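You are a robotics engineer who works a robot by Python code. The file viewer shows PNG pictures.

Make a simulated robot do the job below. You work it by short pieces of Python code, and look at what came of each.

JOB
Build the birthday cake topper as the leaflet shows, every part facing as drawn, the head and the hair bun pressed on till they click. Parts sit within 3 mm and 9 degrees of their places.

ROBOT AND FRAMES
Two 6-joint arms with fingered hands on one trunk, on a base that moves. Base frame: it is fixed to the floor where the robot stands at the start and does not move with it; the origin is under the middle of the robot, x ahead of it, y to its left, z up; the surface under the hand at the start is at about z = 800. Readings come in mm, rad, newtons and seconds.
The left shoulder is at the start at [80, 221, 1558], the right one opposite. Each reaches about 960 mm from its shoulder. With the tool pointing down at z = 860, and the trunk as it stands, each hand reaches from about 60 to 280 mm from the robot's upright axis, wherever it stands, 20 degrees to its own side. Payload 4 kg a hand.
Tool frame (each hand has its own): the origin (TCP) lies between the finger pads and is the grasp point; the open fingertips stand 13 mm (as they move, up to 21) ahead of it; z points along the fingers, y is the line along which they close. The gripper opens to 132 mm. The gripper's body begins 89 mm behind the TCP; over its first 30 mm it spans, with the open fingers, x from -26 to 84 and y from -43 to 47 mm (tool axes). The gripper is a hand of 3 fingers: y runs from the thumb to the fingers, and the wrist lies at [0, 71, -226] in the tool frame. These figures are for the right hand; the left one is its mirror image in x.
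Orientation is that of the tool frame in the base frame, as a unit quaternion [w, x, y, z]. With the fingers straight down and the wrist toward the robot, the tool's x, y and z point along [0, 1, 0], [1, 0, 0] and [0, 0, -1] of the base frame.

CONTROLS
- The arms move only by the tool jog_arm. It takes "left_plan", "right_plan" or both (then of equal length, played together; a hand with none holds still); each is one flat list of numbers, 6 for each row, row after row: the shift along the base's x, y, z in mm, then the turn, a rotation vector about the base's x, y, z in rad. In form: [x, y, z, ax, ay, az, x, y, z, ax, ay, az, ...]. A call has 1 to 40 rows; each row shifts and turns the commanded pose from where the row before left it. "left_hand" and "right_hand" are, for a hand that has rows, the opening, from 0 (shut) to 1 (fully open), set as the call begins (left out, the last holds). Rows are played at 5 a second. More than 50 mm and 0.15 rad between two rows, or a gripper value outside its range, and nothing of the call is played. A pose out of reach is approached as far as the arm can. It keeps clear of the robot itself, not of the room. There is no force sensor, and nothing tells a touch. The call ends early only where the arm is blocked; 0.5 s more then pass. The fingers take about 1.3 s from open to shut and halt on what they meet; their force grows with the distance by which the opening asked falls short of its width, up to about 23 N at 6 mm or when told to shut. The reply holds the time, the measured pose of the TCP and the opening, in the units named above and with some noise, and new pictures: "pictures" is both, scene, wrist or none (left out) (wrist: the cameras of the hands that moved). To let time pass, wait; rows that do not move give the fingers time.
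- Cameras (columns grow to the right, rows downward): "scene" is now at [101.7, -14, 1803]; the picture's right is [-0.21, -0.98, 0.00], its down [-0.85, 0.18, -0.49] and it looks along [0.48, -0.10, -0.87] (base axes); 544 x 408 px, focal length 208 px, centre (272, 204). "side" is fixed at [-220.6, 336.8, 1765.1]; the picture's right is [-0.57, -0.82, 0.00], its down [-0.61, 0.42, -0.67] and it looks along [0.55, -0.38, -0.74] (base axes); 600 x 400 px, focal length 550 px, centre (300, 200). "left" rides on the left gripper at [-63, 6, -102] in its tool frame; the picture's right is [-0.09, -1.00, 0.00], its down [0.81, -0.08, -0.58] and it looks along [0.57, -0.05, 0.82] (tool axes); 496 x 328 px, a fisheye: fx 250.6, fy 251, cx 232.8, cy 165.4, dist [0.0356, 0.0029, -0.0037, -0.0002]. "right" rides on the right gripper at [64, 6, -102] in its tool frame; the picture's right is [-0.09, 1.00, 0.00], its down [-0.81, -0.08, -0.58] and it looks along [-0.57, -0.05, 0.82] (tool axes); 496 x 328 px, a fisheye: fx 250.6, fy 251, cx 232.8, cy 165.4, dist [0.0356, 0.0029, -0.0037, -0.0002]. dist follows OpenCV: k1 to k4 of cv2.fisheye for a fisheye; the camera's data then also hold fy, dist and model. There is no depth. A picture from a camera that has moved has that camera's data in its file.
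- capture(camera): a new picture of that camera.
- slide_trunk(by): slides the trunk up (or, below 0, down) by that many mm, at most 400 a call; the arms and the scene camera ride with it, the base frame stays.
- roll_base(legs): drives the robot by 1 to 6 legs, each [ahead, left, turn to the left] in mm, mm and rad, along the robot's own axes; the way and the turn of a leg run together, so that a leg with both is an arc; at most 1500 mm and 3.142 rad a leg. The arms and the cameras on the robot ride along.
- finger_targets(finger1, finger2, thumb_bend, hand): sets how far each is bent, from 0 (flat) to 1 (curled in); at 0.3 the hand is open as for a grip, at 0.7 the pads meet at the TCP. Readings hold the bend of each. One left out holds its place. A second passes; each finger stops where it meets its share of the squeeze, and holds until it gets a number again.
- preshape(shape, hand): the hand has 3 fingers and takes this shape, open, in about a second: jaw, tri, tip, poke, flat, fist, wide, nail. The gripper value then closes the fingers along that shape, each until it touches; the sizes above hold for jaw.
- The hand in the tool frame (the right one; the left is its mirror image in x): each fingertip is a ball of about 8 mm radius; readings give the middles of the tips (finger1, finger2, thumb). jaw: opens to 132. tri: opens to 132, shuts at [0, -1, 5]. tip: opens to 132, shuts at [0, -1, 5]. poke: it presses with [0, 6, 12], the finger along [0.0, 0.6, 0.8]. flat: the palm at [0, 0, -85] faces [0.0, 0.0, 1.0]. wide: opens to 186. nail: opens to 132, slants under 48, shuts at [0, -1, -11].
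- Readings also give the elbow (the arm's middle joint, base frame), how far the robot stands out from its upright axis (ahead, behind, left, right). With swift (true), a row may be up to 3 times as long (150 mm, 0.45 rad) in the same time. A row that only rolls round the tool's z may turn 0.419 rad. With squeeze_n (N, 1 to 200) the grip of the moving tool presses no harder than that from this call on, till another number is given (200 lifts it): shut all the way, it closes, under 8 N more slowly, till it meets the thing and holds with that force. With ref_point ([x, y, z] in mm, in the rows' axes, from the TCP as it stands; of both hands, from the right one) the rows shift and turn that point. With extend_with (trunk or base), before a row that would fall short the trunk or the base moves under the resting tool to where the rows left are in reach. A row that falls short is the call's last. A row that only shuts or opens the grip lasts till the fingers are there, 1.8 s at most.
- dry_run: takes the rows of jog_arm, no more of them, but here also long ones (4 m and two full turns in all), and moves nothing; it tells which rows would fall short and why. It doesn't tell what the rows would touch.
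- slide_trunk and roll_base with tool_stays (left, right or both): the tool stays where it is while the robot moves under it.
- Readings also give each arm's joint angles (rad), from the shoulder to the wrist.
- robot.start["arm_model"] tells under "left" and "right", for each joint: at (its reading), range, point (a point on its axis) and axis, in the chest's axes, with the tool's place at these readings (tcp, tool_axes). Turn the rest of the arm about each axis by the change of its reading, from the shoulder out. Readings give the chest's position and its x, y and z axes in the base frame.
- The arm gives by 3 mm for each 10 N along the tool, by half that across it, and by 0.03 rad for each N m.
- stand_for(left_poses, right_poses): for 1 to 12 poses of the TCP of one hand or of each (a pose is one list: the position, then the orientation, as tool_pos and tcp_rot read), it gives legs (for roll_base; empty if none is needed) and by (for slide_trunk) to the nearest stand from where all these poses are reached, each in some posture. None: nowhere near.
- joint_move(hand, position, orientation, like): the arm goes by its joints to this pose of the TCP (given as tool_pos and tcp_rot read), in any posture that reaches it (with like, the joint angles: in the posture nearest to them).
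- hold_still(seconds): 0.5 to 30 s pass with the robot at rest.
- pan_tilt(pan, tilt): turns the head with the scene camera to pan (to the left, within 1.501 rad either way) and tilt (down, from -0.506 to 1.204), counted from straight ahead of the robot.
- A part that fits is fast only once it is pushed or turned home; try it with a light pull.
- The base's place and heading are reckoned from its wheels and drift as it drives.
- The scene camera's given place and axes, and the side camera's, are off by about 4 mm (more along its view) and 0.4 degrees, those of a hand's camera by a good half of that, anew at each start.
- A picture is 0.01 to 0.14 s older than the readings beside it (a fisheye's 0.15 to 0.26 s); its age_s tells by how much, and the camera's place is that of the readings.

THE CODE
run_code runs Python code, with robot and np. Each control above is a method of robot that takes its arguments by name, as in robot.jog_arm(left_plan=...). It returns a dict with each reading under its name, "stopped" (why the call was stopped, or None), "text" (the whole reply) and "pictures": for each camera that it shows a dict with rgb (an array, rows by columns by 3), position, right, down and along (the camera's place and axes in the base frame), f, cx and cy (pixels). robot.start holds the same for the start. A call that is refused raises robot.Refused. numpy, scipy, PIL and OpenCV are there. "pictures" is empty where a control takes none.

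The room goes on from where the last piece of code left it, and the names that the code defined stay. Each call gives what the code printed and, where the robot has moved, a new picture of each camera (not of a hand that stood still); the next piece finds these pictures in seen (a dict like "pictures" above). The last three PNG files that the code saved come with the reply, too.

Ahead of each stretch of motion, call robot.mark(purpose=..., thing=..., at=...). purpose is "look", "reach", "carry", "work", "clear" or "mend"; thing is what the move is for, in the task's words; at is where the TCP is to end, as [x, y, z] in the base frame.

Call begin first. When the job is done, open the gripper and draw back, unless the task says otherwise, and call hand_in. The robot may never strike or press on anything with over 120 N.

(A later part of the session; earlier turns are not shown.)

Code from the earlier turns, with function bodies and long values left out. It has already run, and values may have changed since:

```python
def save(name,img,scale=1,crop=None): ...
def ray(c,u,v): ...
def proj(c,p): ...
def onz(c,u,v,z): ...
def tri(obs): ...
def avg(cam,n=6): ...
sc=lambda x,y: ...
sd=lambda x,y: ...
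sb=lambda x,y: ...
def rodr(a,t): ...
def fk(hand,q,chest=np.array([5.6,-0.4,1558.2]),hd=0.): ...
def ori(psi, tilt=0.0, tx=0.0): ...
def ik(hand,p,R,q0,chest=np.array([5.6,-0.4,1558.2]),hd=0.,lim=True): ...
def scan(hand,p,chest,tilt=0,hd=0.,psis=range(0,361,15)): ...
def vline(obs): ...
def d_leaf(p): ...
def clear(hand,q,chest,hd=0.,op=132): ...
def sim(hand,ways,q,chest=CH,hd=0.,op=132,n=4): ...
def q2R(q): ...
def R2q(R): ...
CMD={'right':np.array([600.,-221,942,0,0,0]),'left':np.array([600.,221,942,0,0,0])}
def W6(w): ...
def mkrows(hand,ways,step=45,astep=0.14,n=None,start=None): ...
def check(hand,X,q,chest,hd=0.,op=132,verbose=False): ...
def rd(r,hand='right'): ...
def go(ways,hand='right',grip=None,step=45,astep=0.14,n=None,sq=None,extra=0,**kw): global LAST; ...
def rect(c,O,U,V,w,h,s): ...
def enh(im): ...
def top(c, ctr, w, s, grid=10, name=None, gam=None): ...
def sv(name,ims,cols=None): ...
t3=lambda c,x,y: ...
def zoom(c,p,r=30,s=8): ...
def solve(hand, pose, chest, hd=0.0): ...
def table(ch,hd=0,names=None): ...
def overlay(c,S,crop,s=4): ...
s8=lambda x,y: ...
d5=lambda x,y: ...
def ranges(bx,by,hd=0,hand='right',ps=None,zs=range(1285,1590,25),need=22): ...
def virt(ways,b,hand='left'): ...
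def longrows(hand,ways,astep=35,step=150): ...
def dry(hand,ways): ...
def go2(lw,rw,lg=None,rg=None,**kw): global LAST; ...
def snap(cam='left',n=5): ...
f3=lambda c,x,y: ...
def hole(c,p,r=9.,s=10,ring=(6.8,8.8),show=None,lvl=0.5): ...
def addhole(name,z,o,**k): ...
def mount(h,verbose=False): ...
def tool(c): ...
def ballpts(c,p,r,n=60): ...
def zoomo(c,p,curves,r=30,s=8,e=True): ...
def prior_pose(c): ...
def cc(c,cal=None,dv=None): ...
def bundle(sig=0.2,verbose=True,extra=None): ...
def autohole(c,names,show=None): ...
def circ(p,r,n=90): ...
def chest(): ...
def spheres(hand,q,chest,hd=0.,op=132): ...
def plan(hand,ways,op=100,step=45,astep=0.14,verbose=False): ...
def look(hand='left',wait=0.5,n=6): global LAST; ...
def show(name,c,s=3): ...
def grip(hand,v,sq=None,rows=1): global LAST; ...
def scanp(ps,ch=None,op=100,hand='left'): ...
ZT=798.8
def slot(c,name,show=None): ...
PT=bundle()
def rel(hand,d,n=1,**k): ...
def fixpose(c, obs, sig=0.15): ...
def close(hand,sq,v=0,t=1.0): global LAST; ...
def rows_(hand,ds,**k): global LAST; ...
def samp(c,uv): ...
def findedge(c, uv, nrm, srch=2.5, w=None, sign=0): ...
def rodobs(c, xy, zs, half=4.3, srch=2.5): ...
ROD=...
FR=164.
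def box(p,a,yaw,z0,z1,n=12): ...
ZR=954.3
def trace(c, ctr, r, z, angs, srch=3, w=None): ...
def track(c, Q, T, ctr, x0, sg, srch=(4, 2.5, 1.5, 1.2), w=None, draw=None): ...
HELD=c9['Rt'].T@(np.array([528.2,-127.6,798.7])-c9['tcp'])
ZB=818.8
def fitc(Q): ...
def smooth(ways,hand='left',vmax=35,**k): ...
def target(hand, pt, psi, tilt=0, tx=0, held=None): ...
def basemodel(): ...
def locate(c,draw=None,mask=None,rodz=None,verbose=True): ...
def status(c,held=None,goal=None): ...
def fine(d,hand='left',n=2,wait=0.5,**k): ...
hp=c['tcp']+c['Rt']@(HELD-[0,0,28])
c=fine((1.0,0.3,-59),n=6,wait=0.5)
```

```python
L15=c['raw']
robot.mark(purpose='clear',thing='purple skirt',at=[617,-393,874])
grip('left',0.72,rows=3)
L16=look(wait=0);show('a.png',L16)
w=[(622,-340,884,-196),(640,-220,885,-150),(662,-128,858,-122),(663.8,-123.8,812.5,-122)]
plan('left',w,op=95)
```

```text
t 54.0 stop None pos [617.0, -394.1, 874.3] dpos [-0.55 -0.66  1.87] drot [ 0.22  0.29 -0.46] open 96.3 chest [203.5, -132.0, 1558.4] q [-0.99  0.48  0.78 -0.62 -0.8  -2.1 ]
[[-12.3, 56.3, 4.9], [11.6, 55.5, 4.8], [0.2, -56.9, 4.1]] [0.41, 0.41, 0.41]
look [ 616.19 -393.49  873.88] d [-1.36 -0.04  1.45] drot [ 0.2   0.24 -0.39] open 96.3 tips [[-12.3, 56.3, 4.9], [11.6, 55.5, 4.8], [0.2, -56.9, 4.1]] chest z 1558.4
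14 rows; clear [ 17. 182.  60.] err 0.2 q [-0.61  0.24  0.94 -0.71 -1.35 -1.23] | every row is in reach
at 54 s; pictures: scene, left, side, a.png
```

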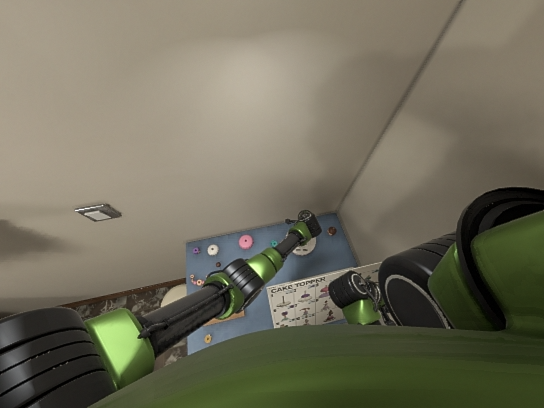

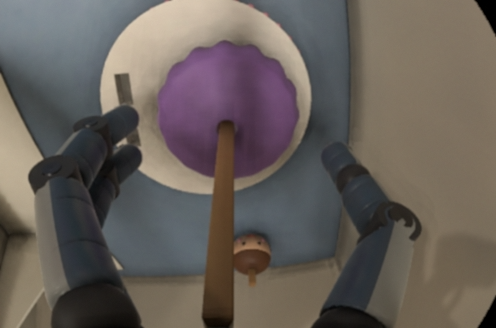

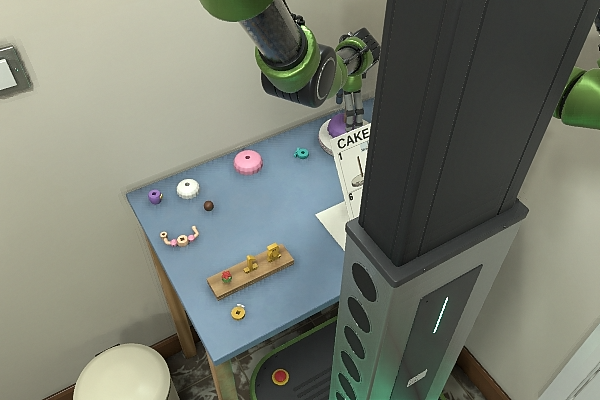

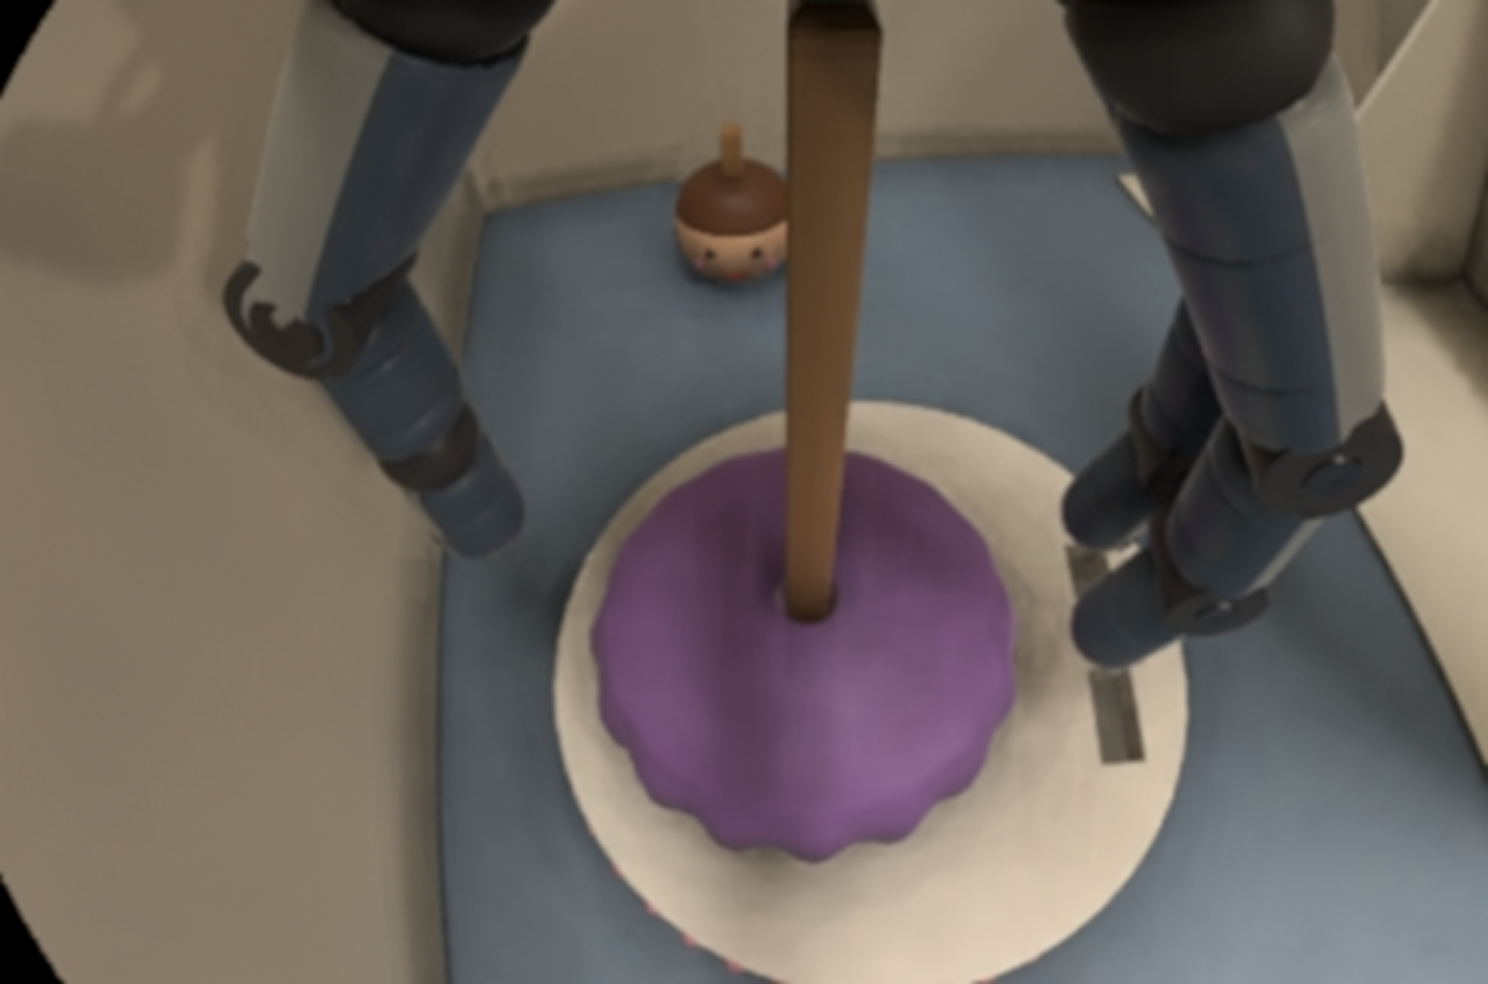

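```python
dr=[];c=locate(L16,dr)
for zs in (np.arange(852,880,2.),np.arange(880,915,2.),np.arange(915,945,2.)):
    z,m,wd,lat=rodobs(c,ROD,zs,half=4.1,srch=5);print(np.median(m).round(2),np.median(wd).round(2),lat)
dr.append(zoomo(c,[*ROD,900],[(proj(c,box(ROD,4,FR,847,ZR-2.5,30)),(255,0,0)),(proj(c,circ([*ROD,ZB+28],6)),(255,255,0)),(proj(c,circ([*ROD,ZB],46)),(255,255,0))],r=150,s=3.2)[::-1,::-1])
sv('a.png',dr)
robot.mark(purpose='reach',thing='pink skirt',at=[663,-124,813])
go(w,'left',step=40)
L17=look();show('b.png',L17)
c=cc(L17);print(hole(c,PT['pink'],r=11,ring=(8,10.5)),c['tcp'])
```

```text
locate [ 0.02  0.07  0.31 -0.   -0.01  0.03] sd [0.22 0.22 0.13] n 109 mad 0.097 tcp [ 616.26 -393.43  874.19]
0.92 8.45 [-0.95  0.31]
0.69 8.44 [-0.95  0.31]
0.68 8.44 [-0.95  0.31]
t 57.6 stop None pos [663.6, -125.1, 814.4] dpos [-0.2 -1.3  1.9] drot [-0.3   0.2  -0.52] open 94.8 chest [204.0, -130.7, 1558.1] q [-0.62  0.22  0.98 -0.71 -1.36 -1.24]
look [ 663.05 -124.97  814.15] d [-0.75 -1.17  1.65] drot [-0.24  0.12 -0.52] open 94.8 tips [[-12.3, 56.3, 4.9], [11.6, 55.5, 4.8], [-0.1, -56.4, 4.1]] chest z 1558.1
(array([234.07, 167.81]), array([ 663.98, -124.41,  824.94]), np.float64(112.38), np.float64(27.40814583031523)) [ 663.05 -124.97  814.15]
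at 58 s; pictures: scene, left, side, a.png, b.png
```

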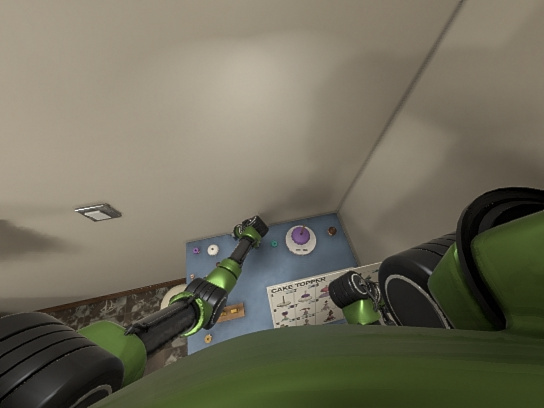

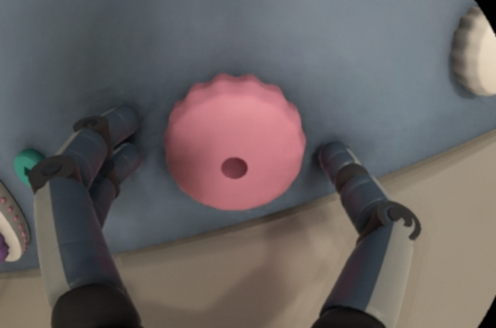

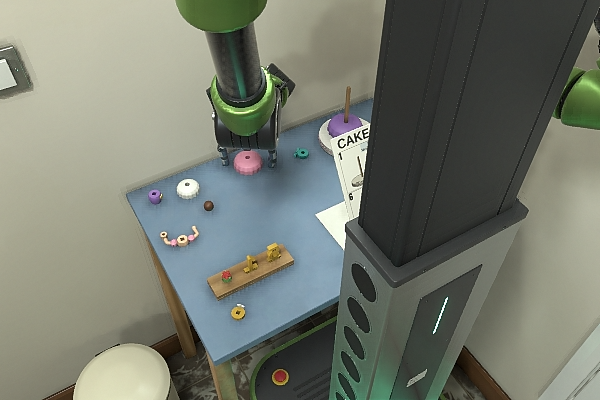

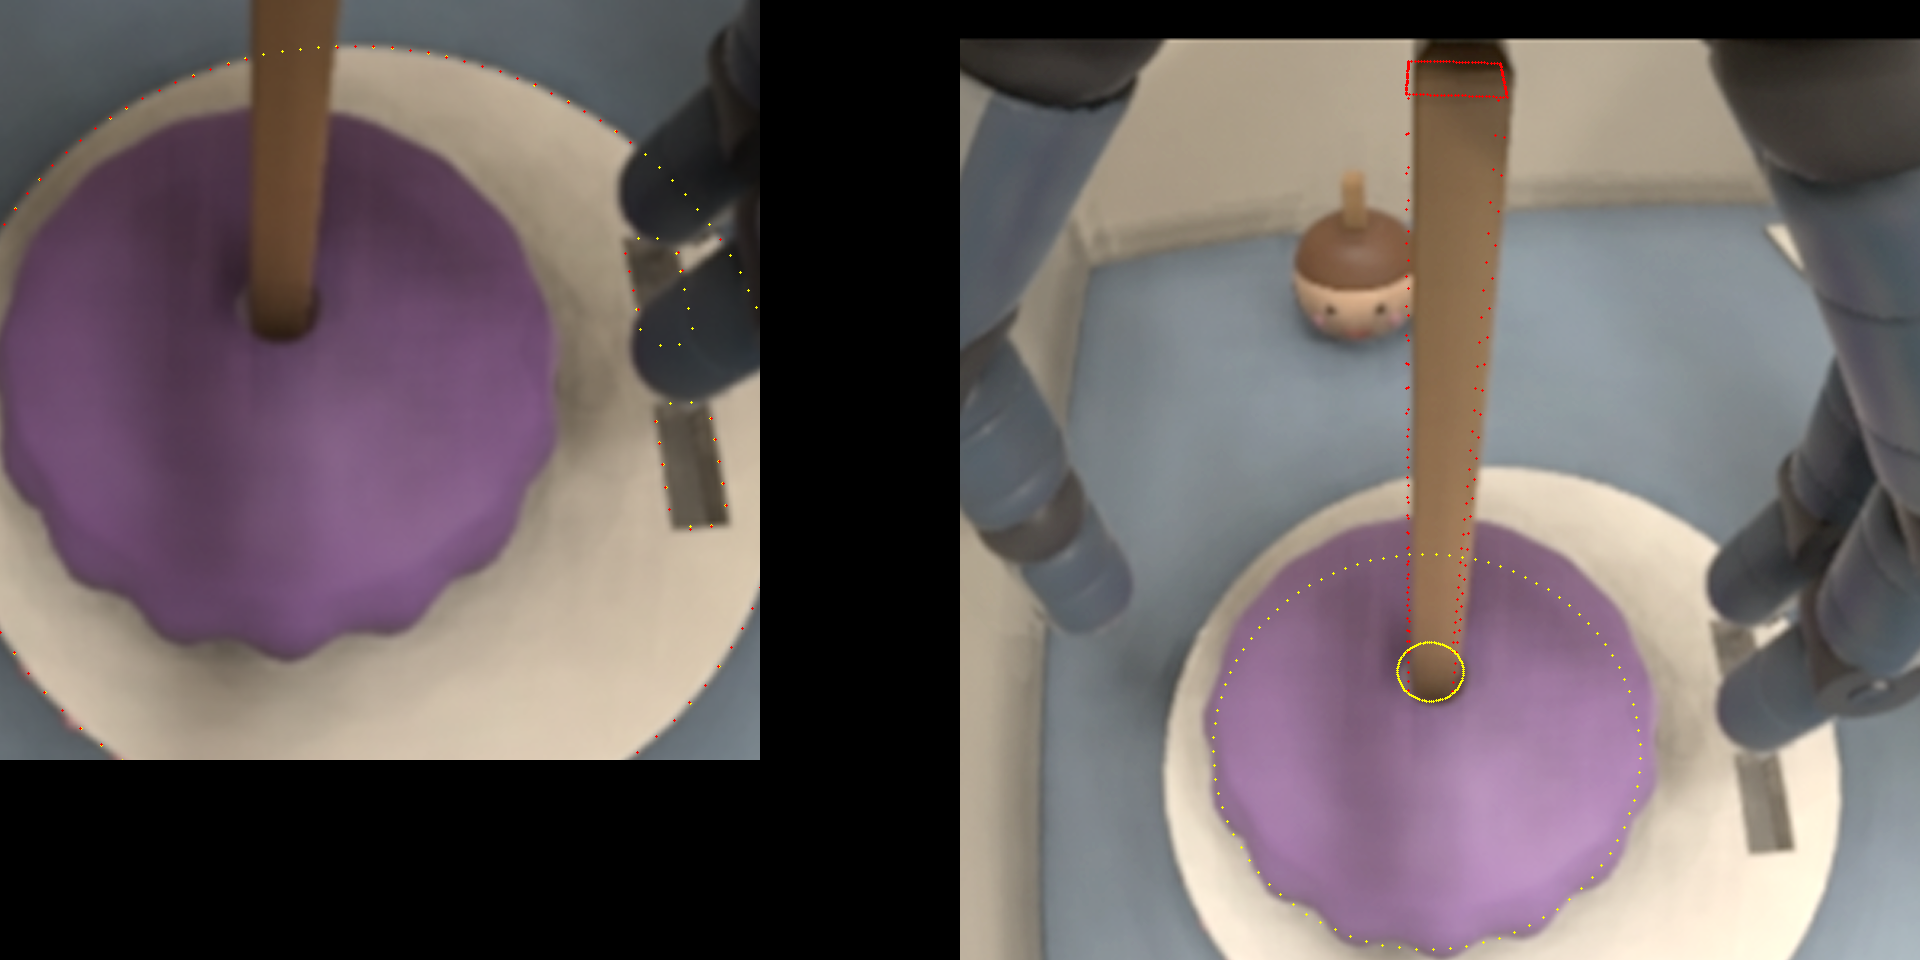

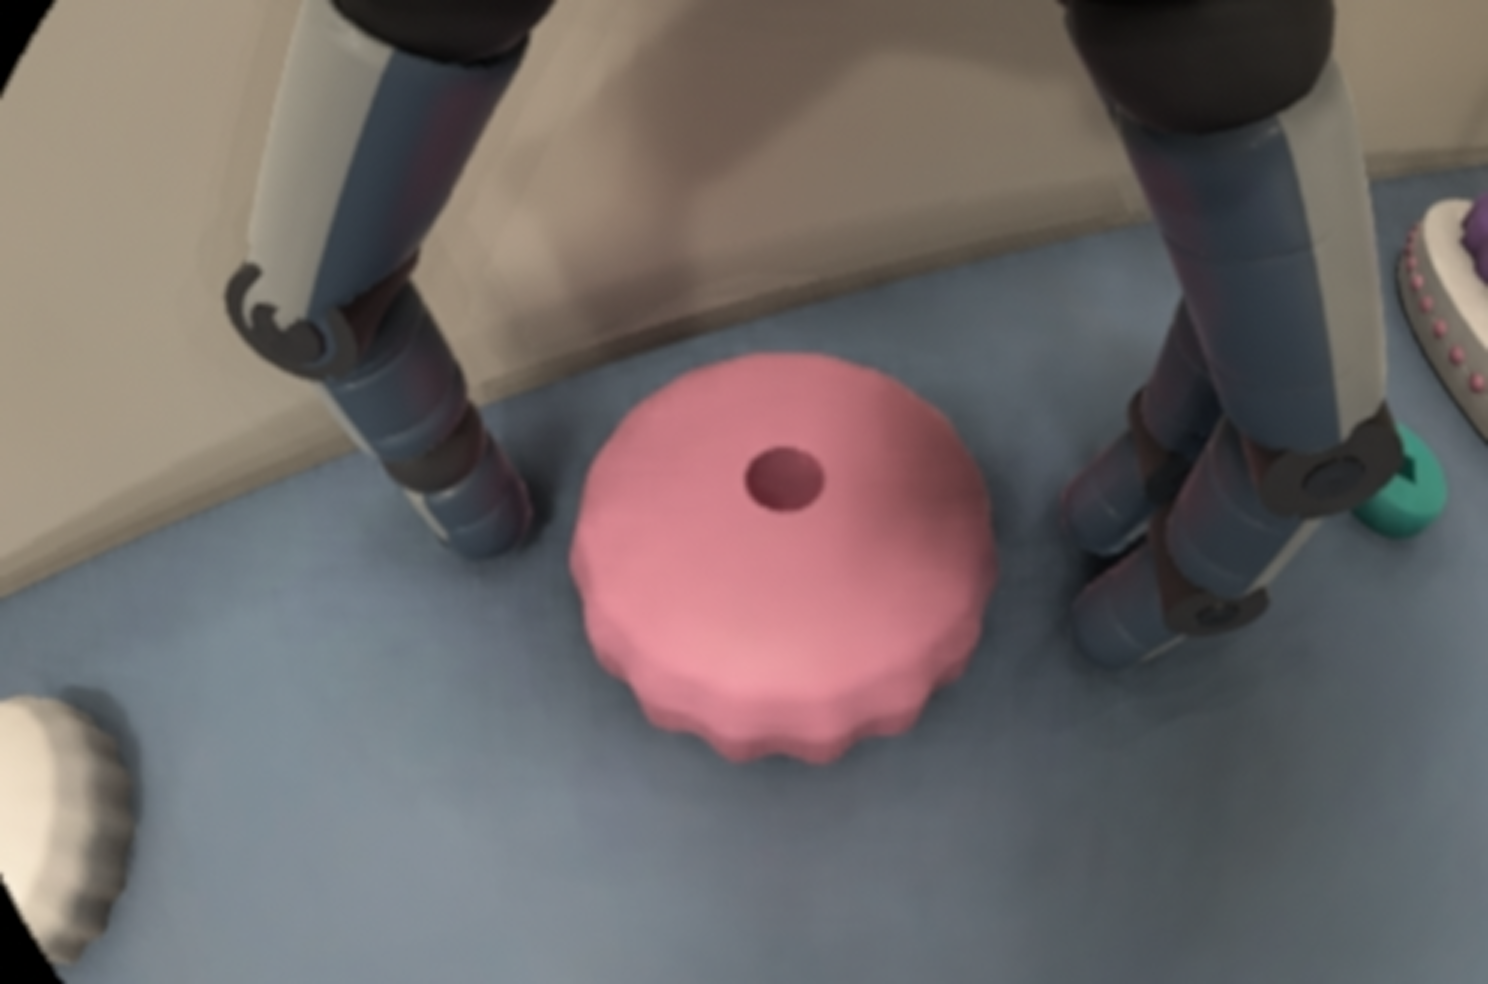

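```python
ROD=np.array([612.8,-392.87]);ZR=955.5;FR=164.1
close('left',20)
L18=look(wait=0)
robot.mark(purpose='carry',thing='pink skirt',at=[613,-393,874])
rows_('left',[(0,0,2),(0,0,4),(0,0,6)])
L19=look(wait=0)
for v in (L18,L19):
    c=cc(v);print(hole(c,c['tcp']+[0,0,10.8],r=11,ring=(8,10.5)),c['tcp'])
show('a.png',L19)
```

```text
t 60.0 stop None pos [663.7, -124.8, 814.5] dpos [-0.1 -1.   2. ] drot [-0.27  0.31 -0.63] open 64.3 chest [203.5, -130.4, 1558.1] q [-0.62  0.22  0.98 -0.7  -1.36 -1.24]
[[-12.4, 38.9, 4.6], [12.0, 38.8, 5.3], [0.3, -43.5, 3.7]] [0.51, 0.51, 0.49]
   61.0 63.6 [[-12.4, 38.9, 4.6], [12.0, 38.8, 5.3], [0.6, -41.5, 4.9]] [663.8, -124.9, 814.4]
   61.5 63.6 [[-12.4, 38.9, 4.6], [12.0, 38.8, 5.3], [0.6, -41.5, 4.9]] [663.8, -124.9, 814.4]
look [ 663.04 -125.28  813.96] d [-0.76 -1.48  1.46] drot [-0.28  0.23 -0.56] open 63.6 tips [[-12.4, 38.9, 4.6], [12.0, 38.8, 5.3], [0.6, -41.5, 4.9]] chest z 1558.1
t 62.6 stop None pos [663.5, -124.3, 825.3] dpos [-0.3 -0.5  0.8] drot [-0.3   0.2  -0.63] open 63.6 chest [203.7, -130.3, 1558.1] q [-0.61  0.2   1.05 -0.7  -1.39 -1.27]
look [ 663.62 -124.4   825.19] d [-0.18 -0.6   0.69] drot [-0.25  0.15 -0.56] open 63.6 tips [[-12.4, 38.9, 4.6], [12.0, 38.8, 5.3], [0.6, -41.5, 4.9]] chest z 1558.1
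(array([231.88, 167.83]), array([ 663.55, -125.59,  824.76]), np.float64(114.65), np.float64(0.4919188279849739)) [ 663.04 -125.28  813.96]
(array([232.05, 167.78]), array([ 664.12, -124.64,  835.99]), np.float64(114.87), np.float64(2.697878597993362)) [ 663.62 -124.4   825.19]
at 63 s; pictures: scene, left, side, a.png
```

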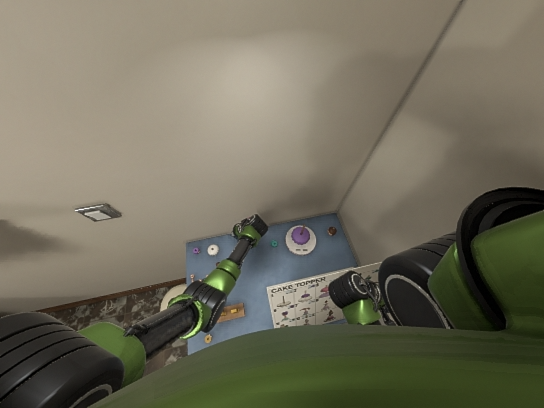

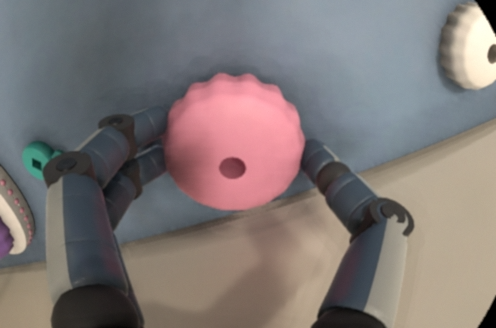

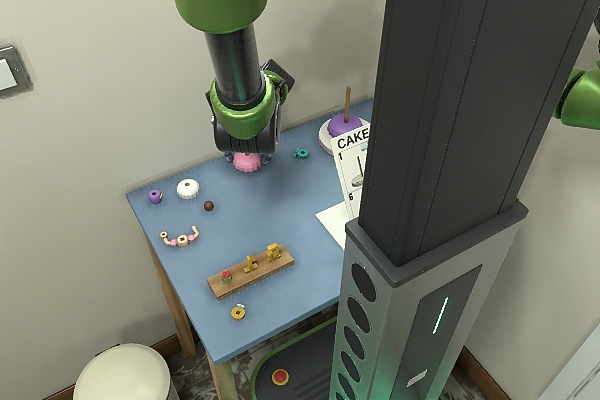

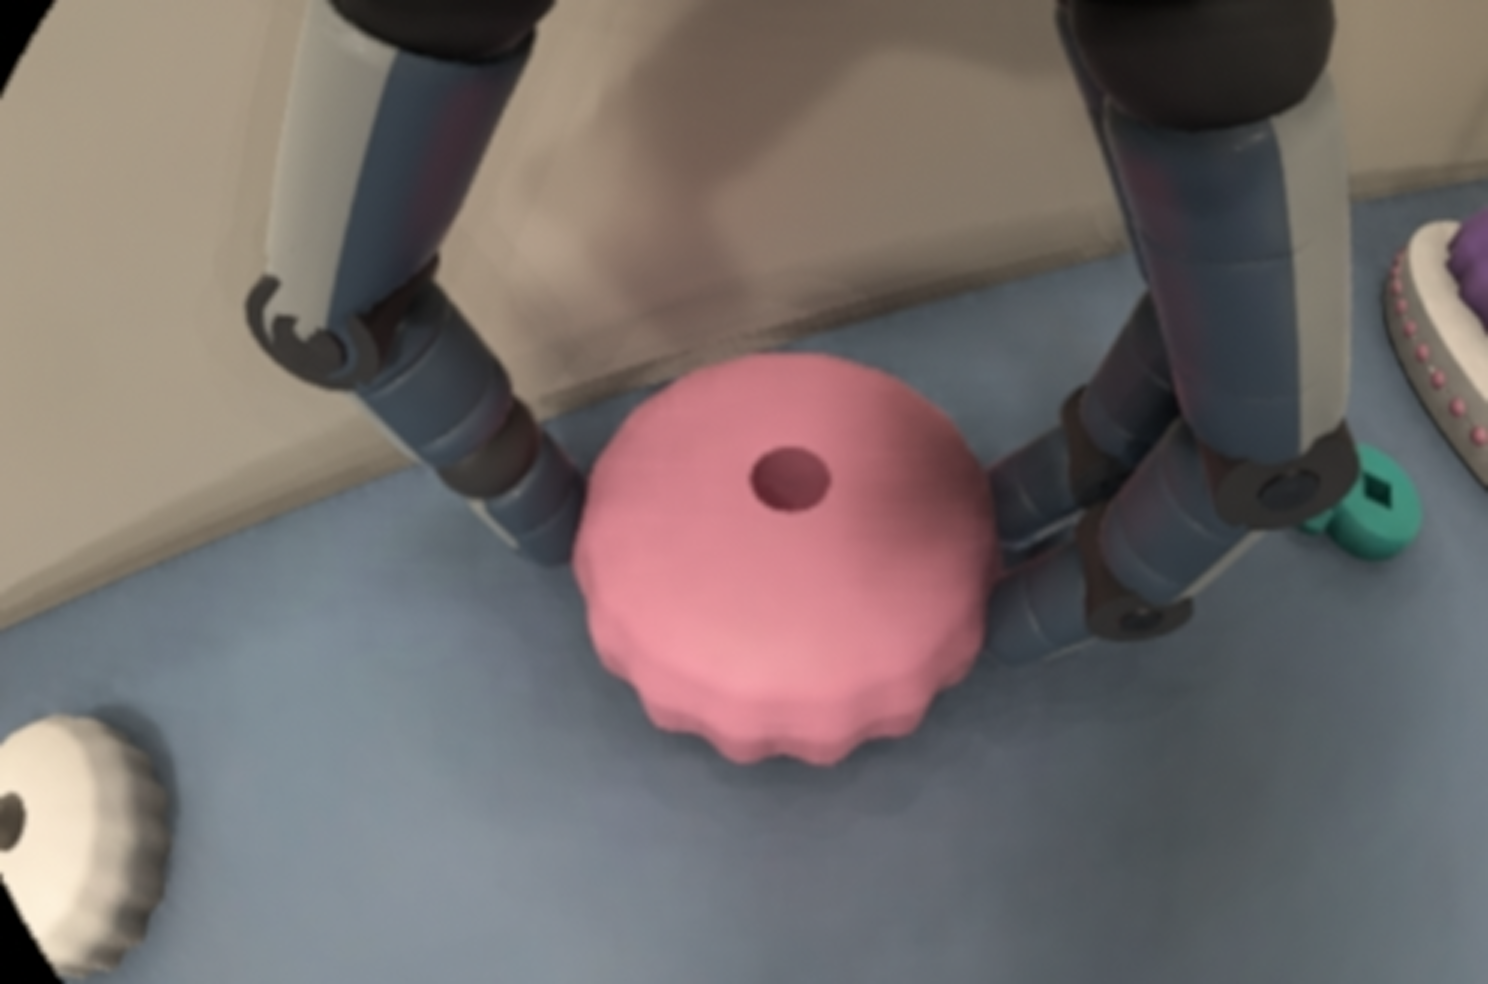

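```python
def skirt_held(v0,v1,name,R_,Rs,zs,wp):
    c0=cc(v0);zt=PT[name][2];pc=hole(c0,PT[name],r=11,ring=(8,10.5))[1];a=v0['cmd'][3]-90
    parts=[trace(c0,pc,R_,ZT,np.arange(a-48,a+48,2.),5,wp),trace(c0,pc,Rs,zs,np.arange(a+180-70,a+180+70,2.5),5,wp),trace(c0,pc,6,zt,np.arange(0,360,12.),2)]
    Q=np.vstack([p[0] for p in parts]);T=np.vstack([p[1] for p in parts]);ctr=np.r_[pc[:2],ZT]
    c1=dict(c0);c1['rgb']=v1['rgb'];c1['raw']=v1    # same camera pose: the change is the change in the hand
    dr=[85];x0=track(c0,Q,T,ctr,np.zeros(6),[2,2,2,3,3,5],draw=dr,w=wp);x1=track(c1,Q,T,ctr,np.r_[hole(c1,pc,r=11,ring=(8,10.5))[1]-pc,0,0,0],[2,2,2,3,3,5],draw=dr,w=wp)
    sv('a.png',dr[1:]);h=c0['Rt'].T@(ctr+x1[:3]-x0[:3]-c0['tcp']);print('held',h,'turn',x1[3:]-x0[3:]);return h
HELD=skirt_held(L17,L19,'pink',35,31,818,np.array([1,-.5,-.5]))
OFFD=np.array([-0.7,-0.6,1.1,0,0,0])
tg=target('left',[*ROD,ZR+3.5],-200)-OFFD
w=[(658,-135,870,-125),(625,-230,965,-165),(612,-350,992,-196),tg+W6((0,0,14)),tg]
if plan('left',w,op=65,step=35):
    go(w,'left',step=35)
    L20=look(wait=0.5);c=locate(L20);e=status(c);print(hole(c,c['tcp']+c['Rt']@(HELD-[0,0,26]),r=11,ring=(8,10.5))[0]);show('b.png',L20)
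```

```text
track [-0.   -0.    0.   -0.1   0.05 -0.03] sd [0.05 0.04 0.08 0.16 0.14 0.18] n 134 / 134 mad px 0.02
track [-0.62 -0.45  0.35  0.34 -0.07 -0.23] sd [0.06 0.05 0.09 0.16 0.17 0.21] n 134 / 134 mad px 0.133
held [ 0.19 -0.34 15.  ] turn [ 0.44 -0.12 -0.21]
14 rows; clear [ 26. 183.  82.] err 0.2 q [-0.99  0.38  1.22 -0.49 -1.09 -2.31] | every row is in reach
t 66.0 stop None pos [612.9, -392.4, 974.0] dpos [-0.34 -0.43  1.1 ] drot [ 0.38  0.26 -0.36] open 63.5 chest [203.5, -131.1, 1558.1] q [-1.    0.38  1.24 -0.49 -1.11 -2.33]
look [ 612.76 -392.31  973.89] d [-0.49 -0.34  0.98] drot [ 0.46  0.21 -0.41] open 63.5 tips [[-12.4, 38.9, 4.6], [12.0, 38.8, 5.3], [0.6, -41.5, 4.9]] chest z 1559.0
locate [-0.37  0.07 -0.2   0.01  0.    0.  ] sd [0.32 0.31 0.25] n 94 mad 0.08 tcp [ 612.38 -392.23  973.68]
held point [ 612.58 -392.41  958.67] minus goal [-0.22  0.46  3.17]
[232.12 167.92]
at 67 s; pictures: scene, left, side, a.png, b.png
```

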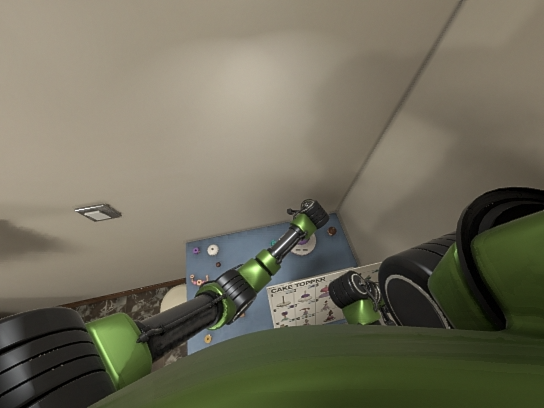

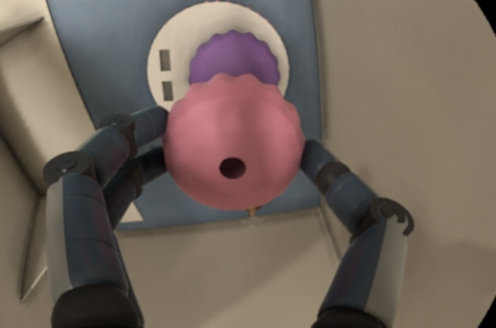

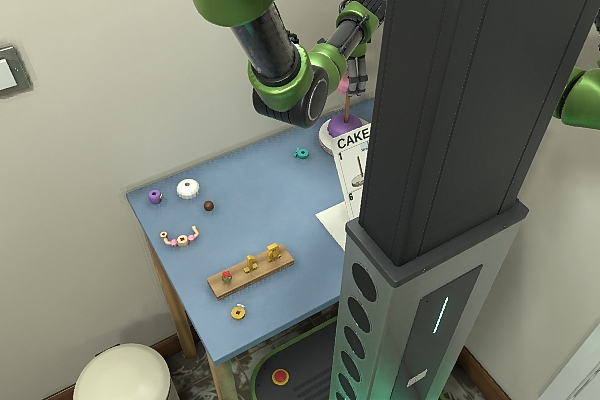

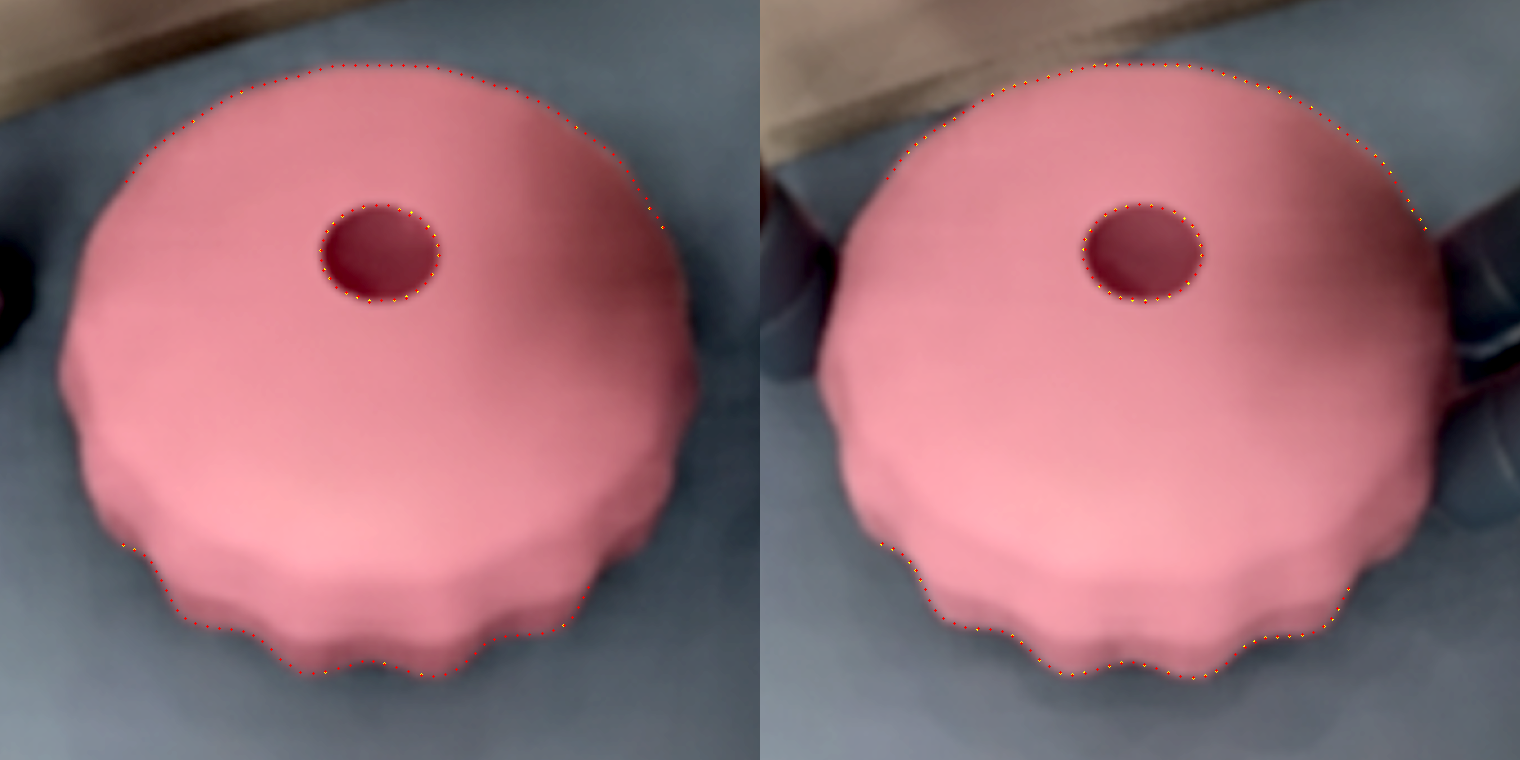

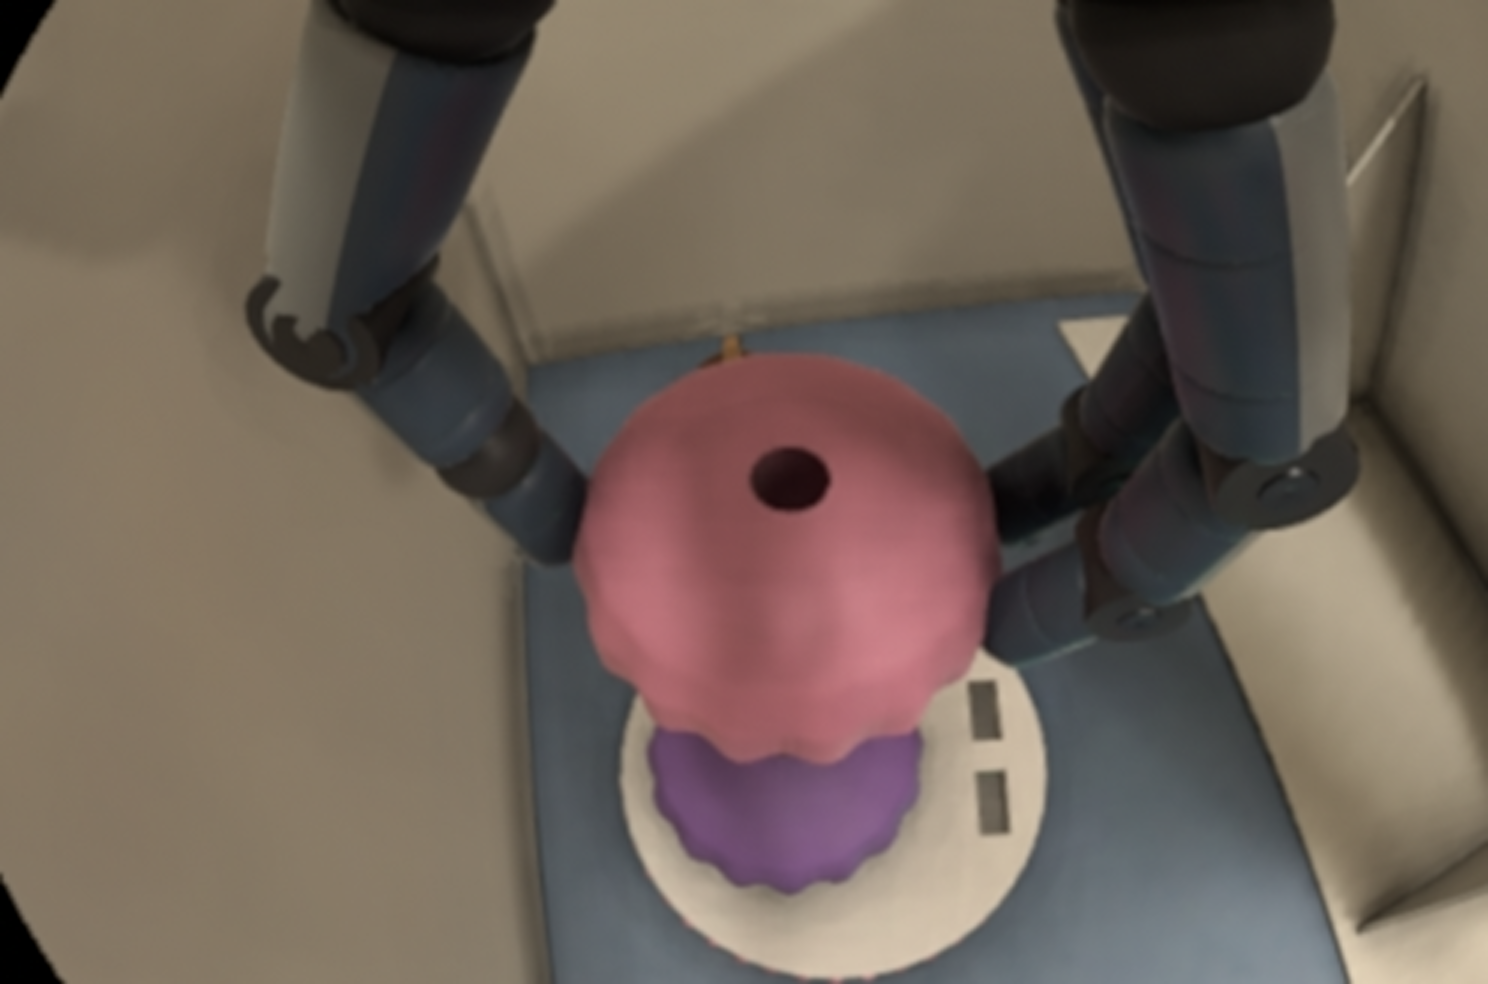

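```python
c=fine((0.2,-0.4,-9),n=3,wait=0);e=status(c);u=hole(c,c['tcp']+c['Rt']@(HELD-[0,0,26]),r=11,ring=(8,10.5))[0];print(u)
if np.hypot(*(u-[232.12,167.92]))<1 and e[2]<-4.5:
    c=fine((0.6,0,872.3-CMD['left'][2]),n=8,wait=0);status(c)
    show('a.png',c)
```

```text
t 67.6 stop None pos [613.2, -392.2, 965.2] dpos [-0.24  0.17  1.3 ] drot [ 0.44  0.17 -0.46] open 63.5 chest [202.8, -132.0, 1559.0] q [-1.    0.38  1.21 -0.5  -1.08 -2.31]
look [ 613.23 -392.1   965.11] d [-0.21  0.27  1.2 ] drot [ 0.4   0.15 -0.46] open 63.5 tips [[-12.4, 38.9, 4.6], [12.0, 38.8, 5.3], [0.6, -41.5, 4.9]] chest z 1559.0
locate [-0.3  -1.03  1.43 -0.03  0.01  0.01] sd [0.32 0.35 0.26] n 92 mad 0.08 tcp [ 612.92 -393.18  966.57]
held point [ 613.13 -393.38  951.56] minus goal [ 0.33 -0.51 -3.94]
[232.12 167.9 ]
at 68 s; pictures: scene, left, side
```

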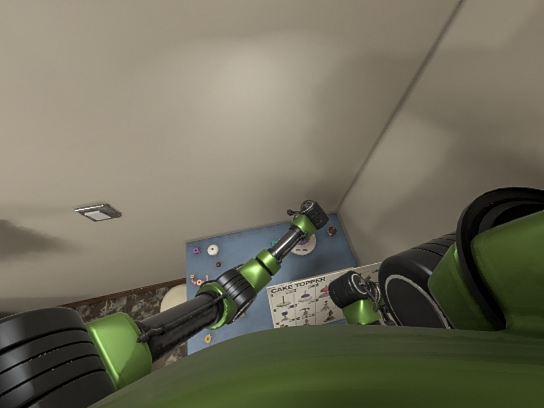

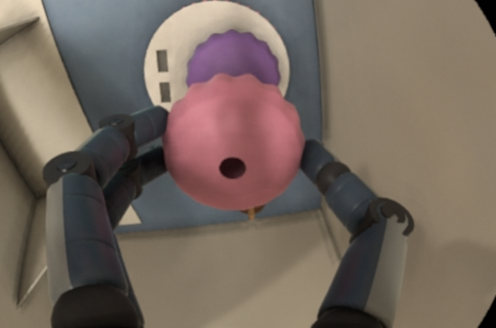

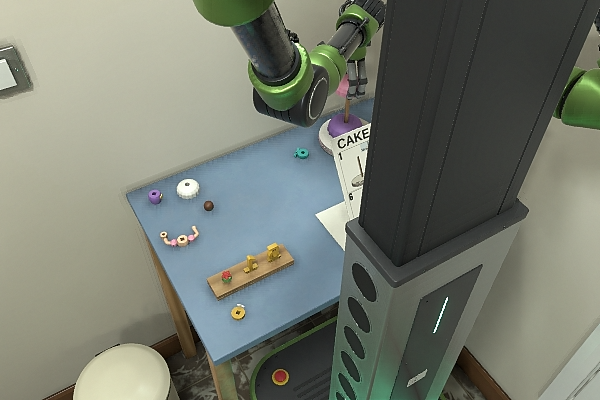

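```python
c=fine((0.3,0,872.4-CMD['left'][2]),n=8,wait=0.5);status(c)
robot.mark(purpose='clear',thing='pink skirt',at=[613,-393,874])
grip('left',0.58,rows=2)
L22=look(wait=0);c=locate(L22);show('a.png',L22)
for zs in (np.arange(880,915,2.),np.arange(915,945,2.)):
    z,m,wd,lat=rodobs(c,ROD,zs,half=4.1,srch=5);print(np.median(m).round(2),np.median(wd).round(2),lat)
w=[(618,-340,890,-196),(630,-150,885,-150),(667,32,855,-118),(669.5,40.6,812.5,-118)]
plan('left',w,op=76)
```

```text
t 69.7 stop None pos [613.0, -392.2, 873.6] dpos [-0.74  0.17  1.2 ] drot [ 0.47  0.33 -0.36] open 63.5 chest [202.7, -131.9, 1559.0] q [-1.    0.47  0.79 -0.62 -0.8  -2.1 ]
look [ 613.76 -392.81  873.39] d [ 0.01 -0.44  0.99] drot [ 0.46  0.24 -0.36] open 63.5 tips [[-12.4, 38.9, 4.6], [12.0, 38.8, 5.3], [0.6, -41.5, 4.9]] chest z 1559.0
locate [-0.49 -0.38  0.51 -0.    0.    0.01] sd [0.22 0.22 0.15] n 74 mad 0.099 tcp [ 613.27 -393.2   873.91]
held point [ 613.46 -393.38  858.9 ] minus goal [  0.66  -0.51 -96.6 ]
t 71.6 stop None pos [612.8, -392.5, 873.3] dpos [-0.94 -0.13  0.9 ] drot [ 0.44  0.17 -0.46] open 76.6 chest [202.8, -132.1, 1559.0] q [-1.    0.47  0.79 -0.62 -0.8  -2.1 ]
[[-11.9, 45.6, 5.6], [12.7, 46.0, 4.8], [-0.5, -48.7, 3.5]] [0.47, 0.47, 0.48]
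look [ 613.81 -393.04  873.3 ] d [ 0.07 -0.67  0.9 ] drot [ 0.42  0.16 -0.41] open 76.6 tips [[-11.9, 45.6, 5.6], [12.7, 46.0, 4.8], [-0.5, -48.7, 3.5]] chest z 1559.0
locate [-0.64 -0.48  0.71 -0.02  0.01 -0.  ] sd [0.22 0.22 0.15] n 87 mad 0.095 tcp [ 613.14 -393.55  874.03]
-0.26 8.68 [-0.96  0.28]
-0.31 8.49 [-0.96  0.28]
15 rows; clear [ 25. 183.  61.] err 0.2 q [-0.23  0.03  1.21 -0.74 -1.2  -1.49] | every row is in reach
at 72 s; pictures: scene, left, side, a.png
```

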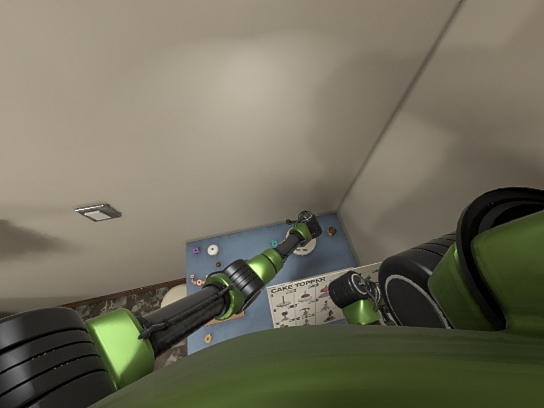

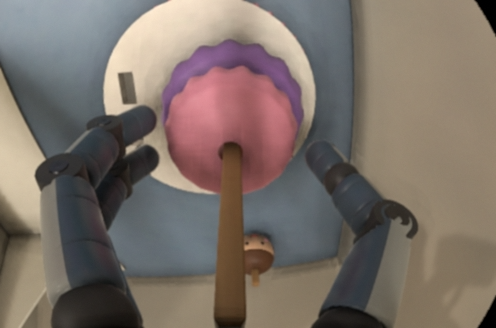

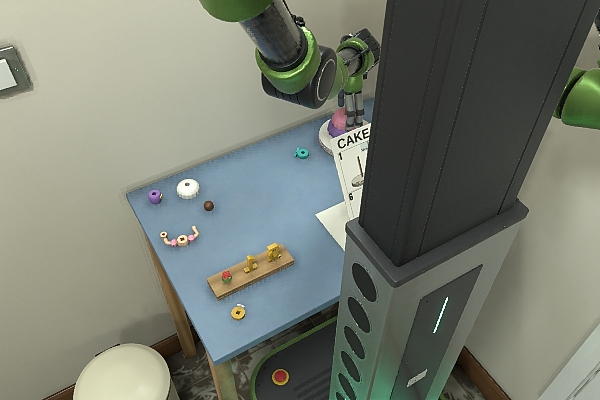

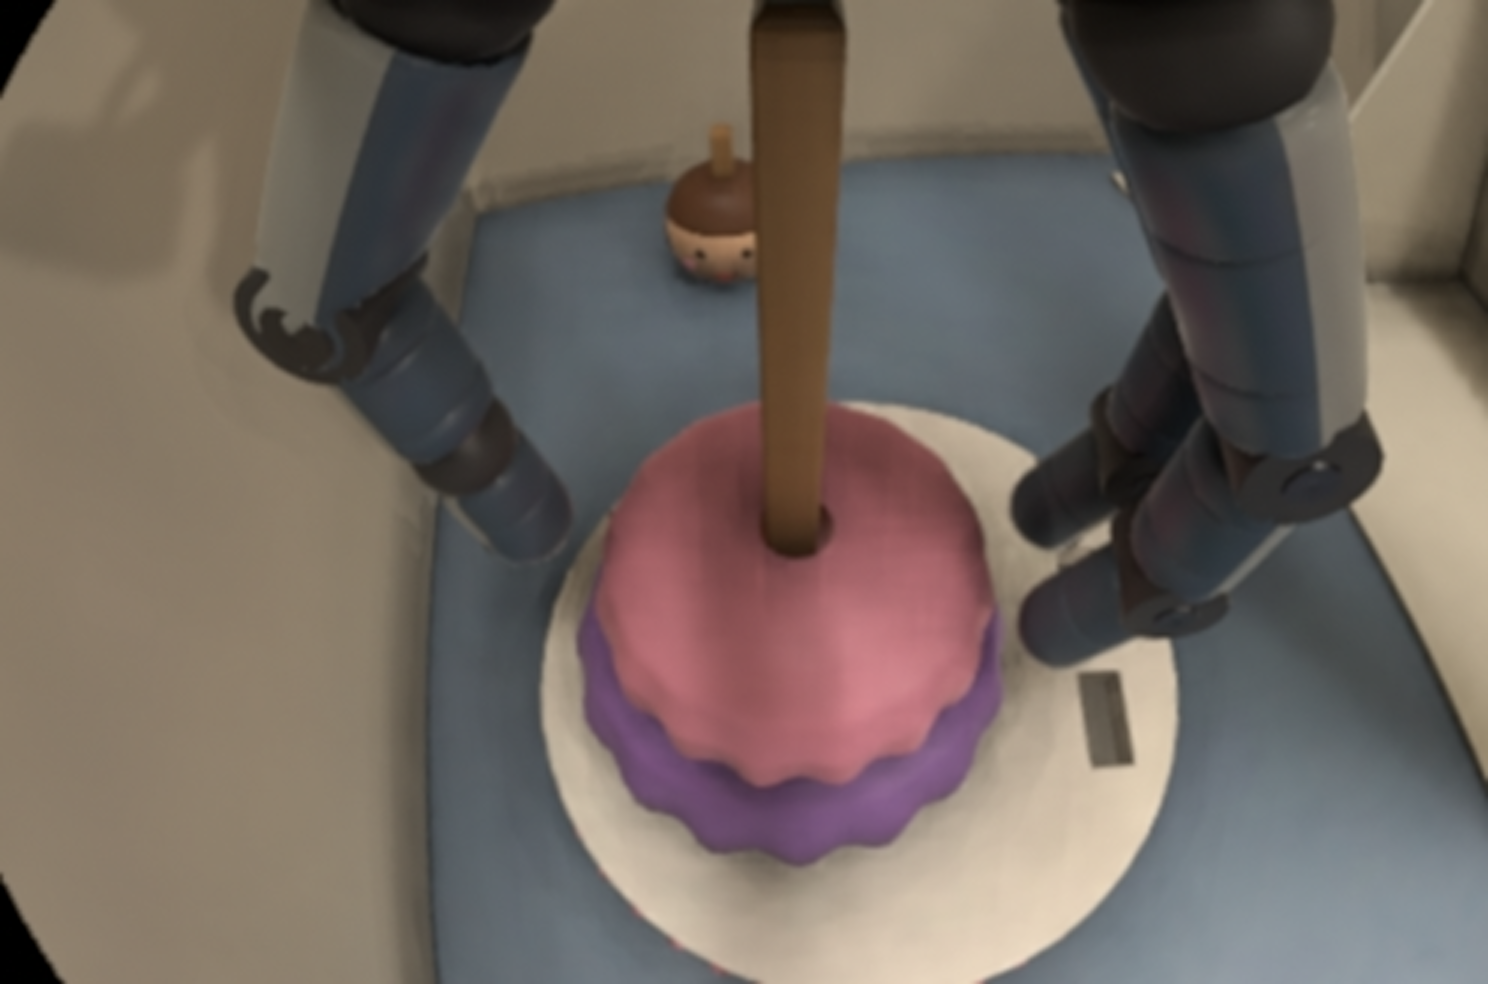

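```python
w=[(618,-340,890,-196),(630,-150,885,-156),(667,32,855,-128),(669.3,40.5,812.5,-128)]
if plan('left',w,op=76):
    robot.mark(purpose='reach',thing='white skirt',at=[669,40,813])
    go(w,'left',step=40,grip=0.55)
    L23=look();show('a.png',L23)
    c=cc(L23);print(hole(c,PT['white'],r=11,ring=(8,10.5)),c['tcp'])
```

```text
13 rows; clear [ 25. 183.  61.] err 0.2 q [-0.22 -0.01  1.25 -0.74 -1.08 -1.64] | every row is in reach
t 75.7 stop None pos [668.1, 41.6, 814.6] dpos [-1.2  1.1  2.1] drot [ 0.07  0.22 -0.43] open 71.6 chest [202.7, -130.1, 1558.7] q [-0.22 -0.02  1.28 -0.74 -1.09 -1.65]
look [668.21  41.88 814.43] d [-1.09  1.38  1.93] drot [-0.07  0.19 -0.37] open 71.5 tips [[-12.2, 43.1, 5.3], [12.5, 44.3, 5.9], [-0.5, -44.8, 4.7]] chest z 1558.7
(array([229.39, 162.76]), array([668.15,  40.4 , 820.97]), np.float64(113.97), np.float64(-32.64220984380631)) [668.21  41.88 814.43]
at 76 s; pictures: scene, left, side, a.png
```

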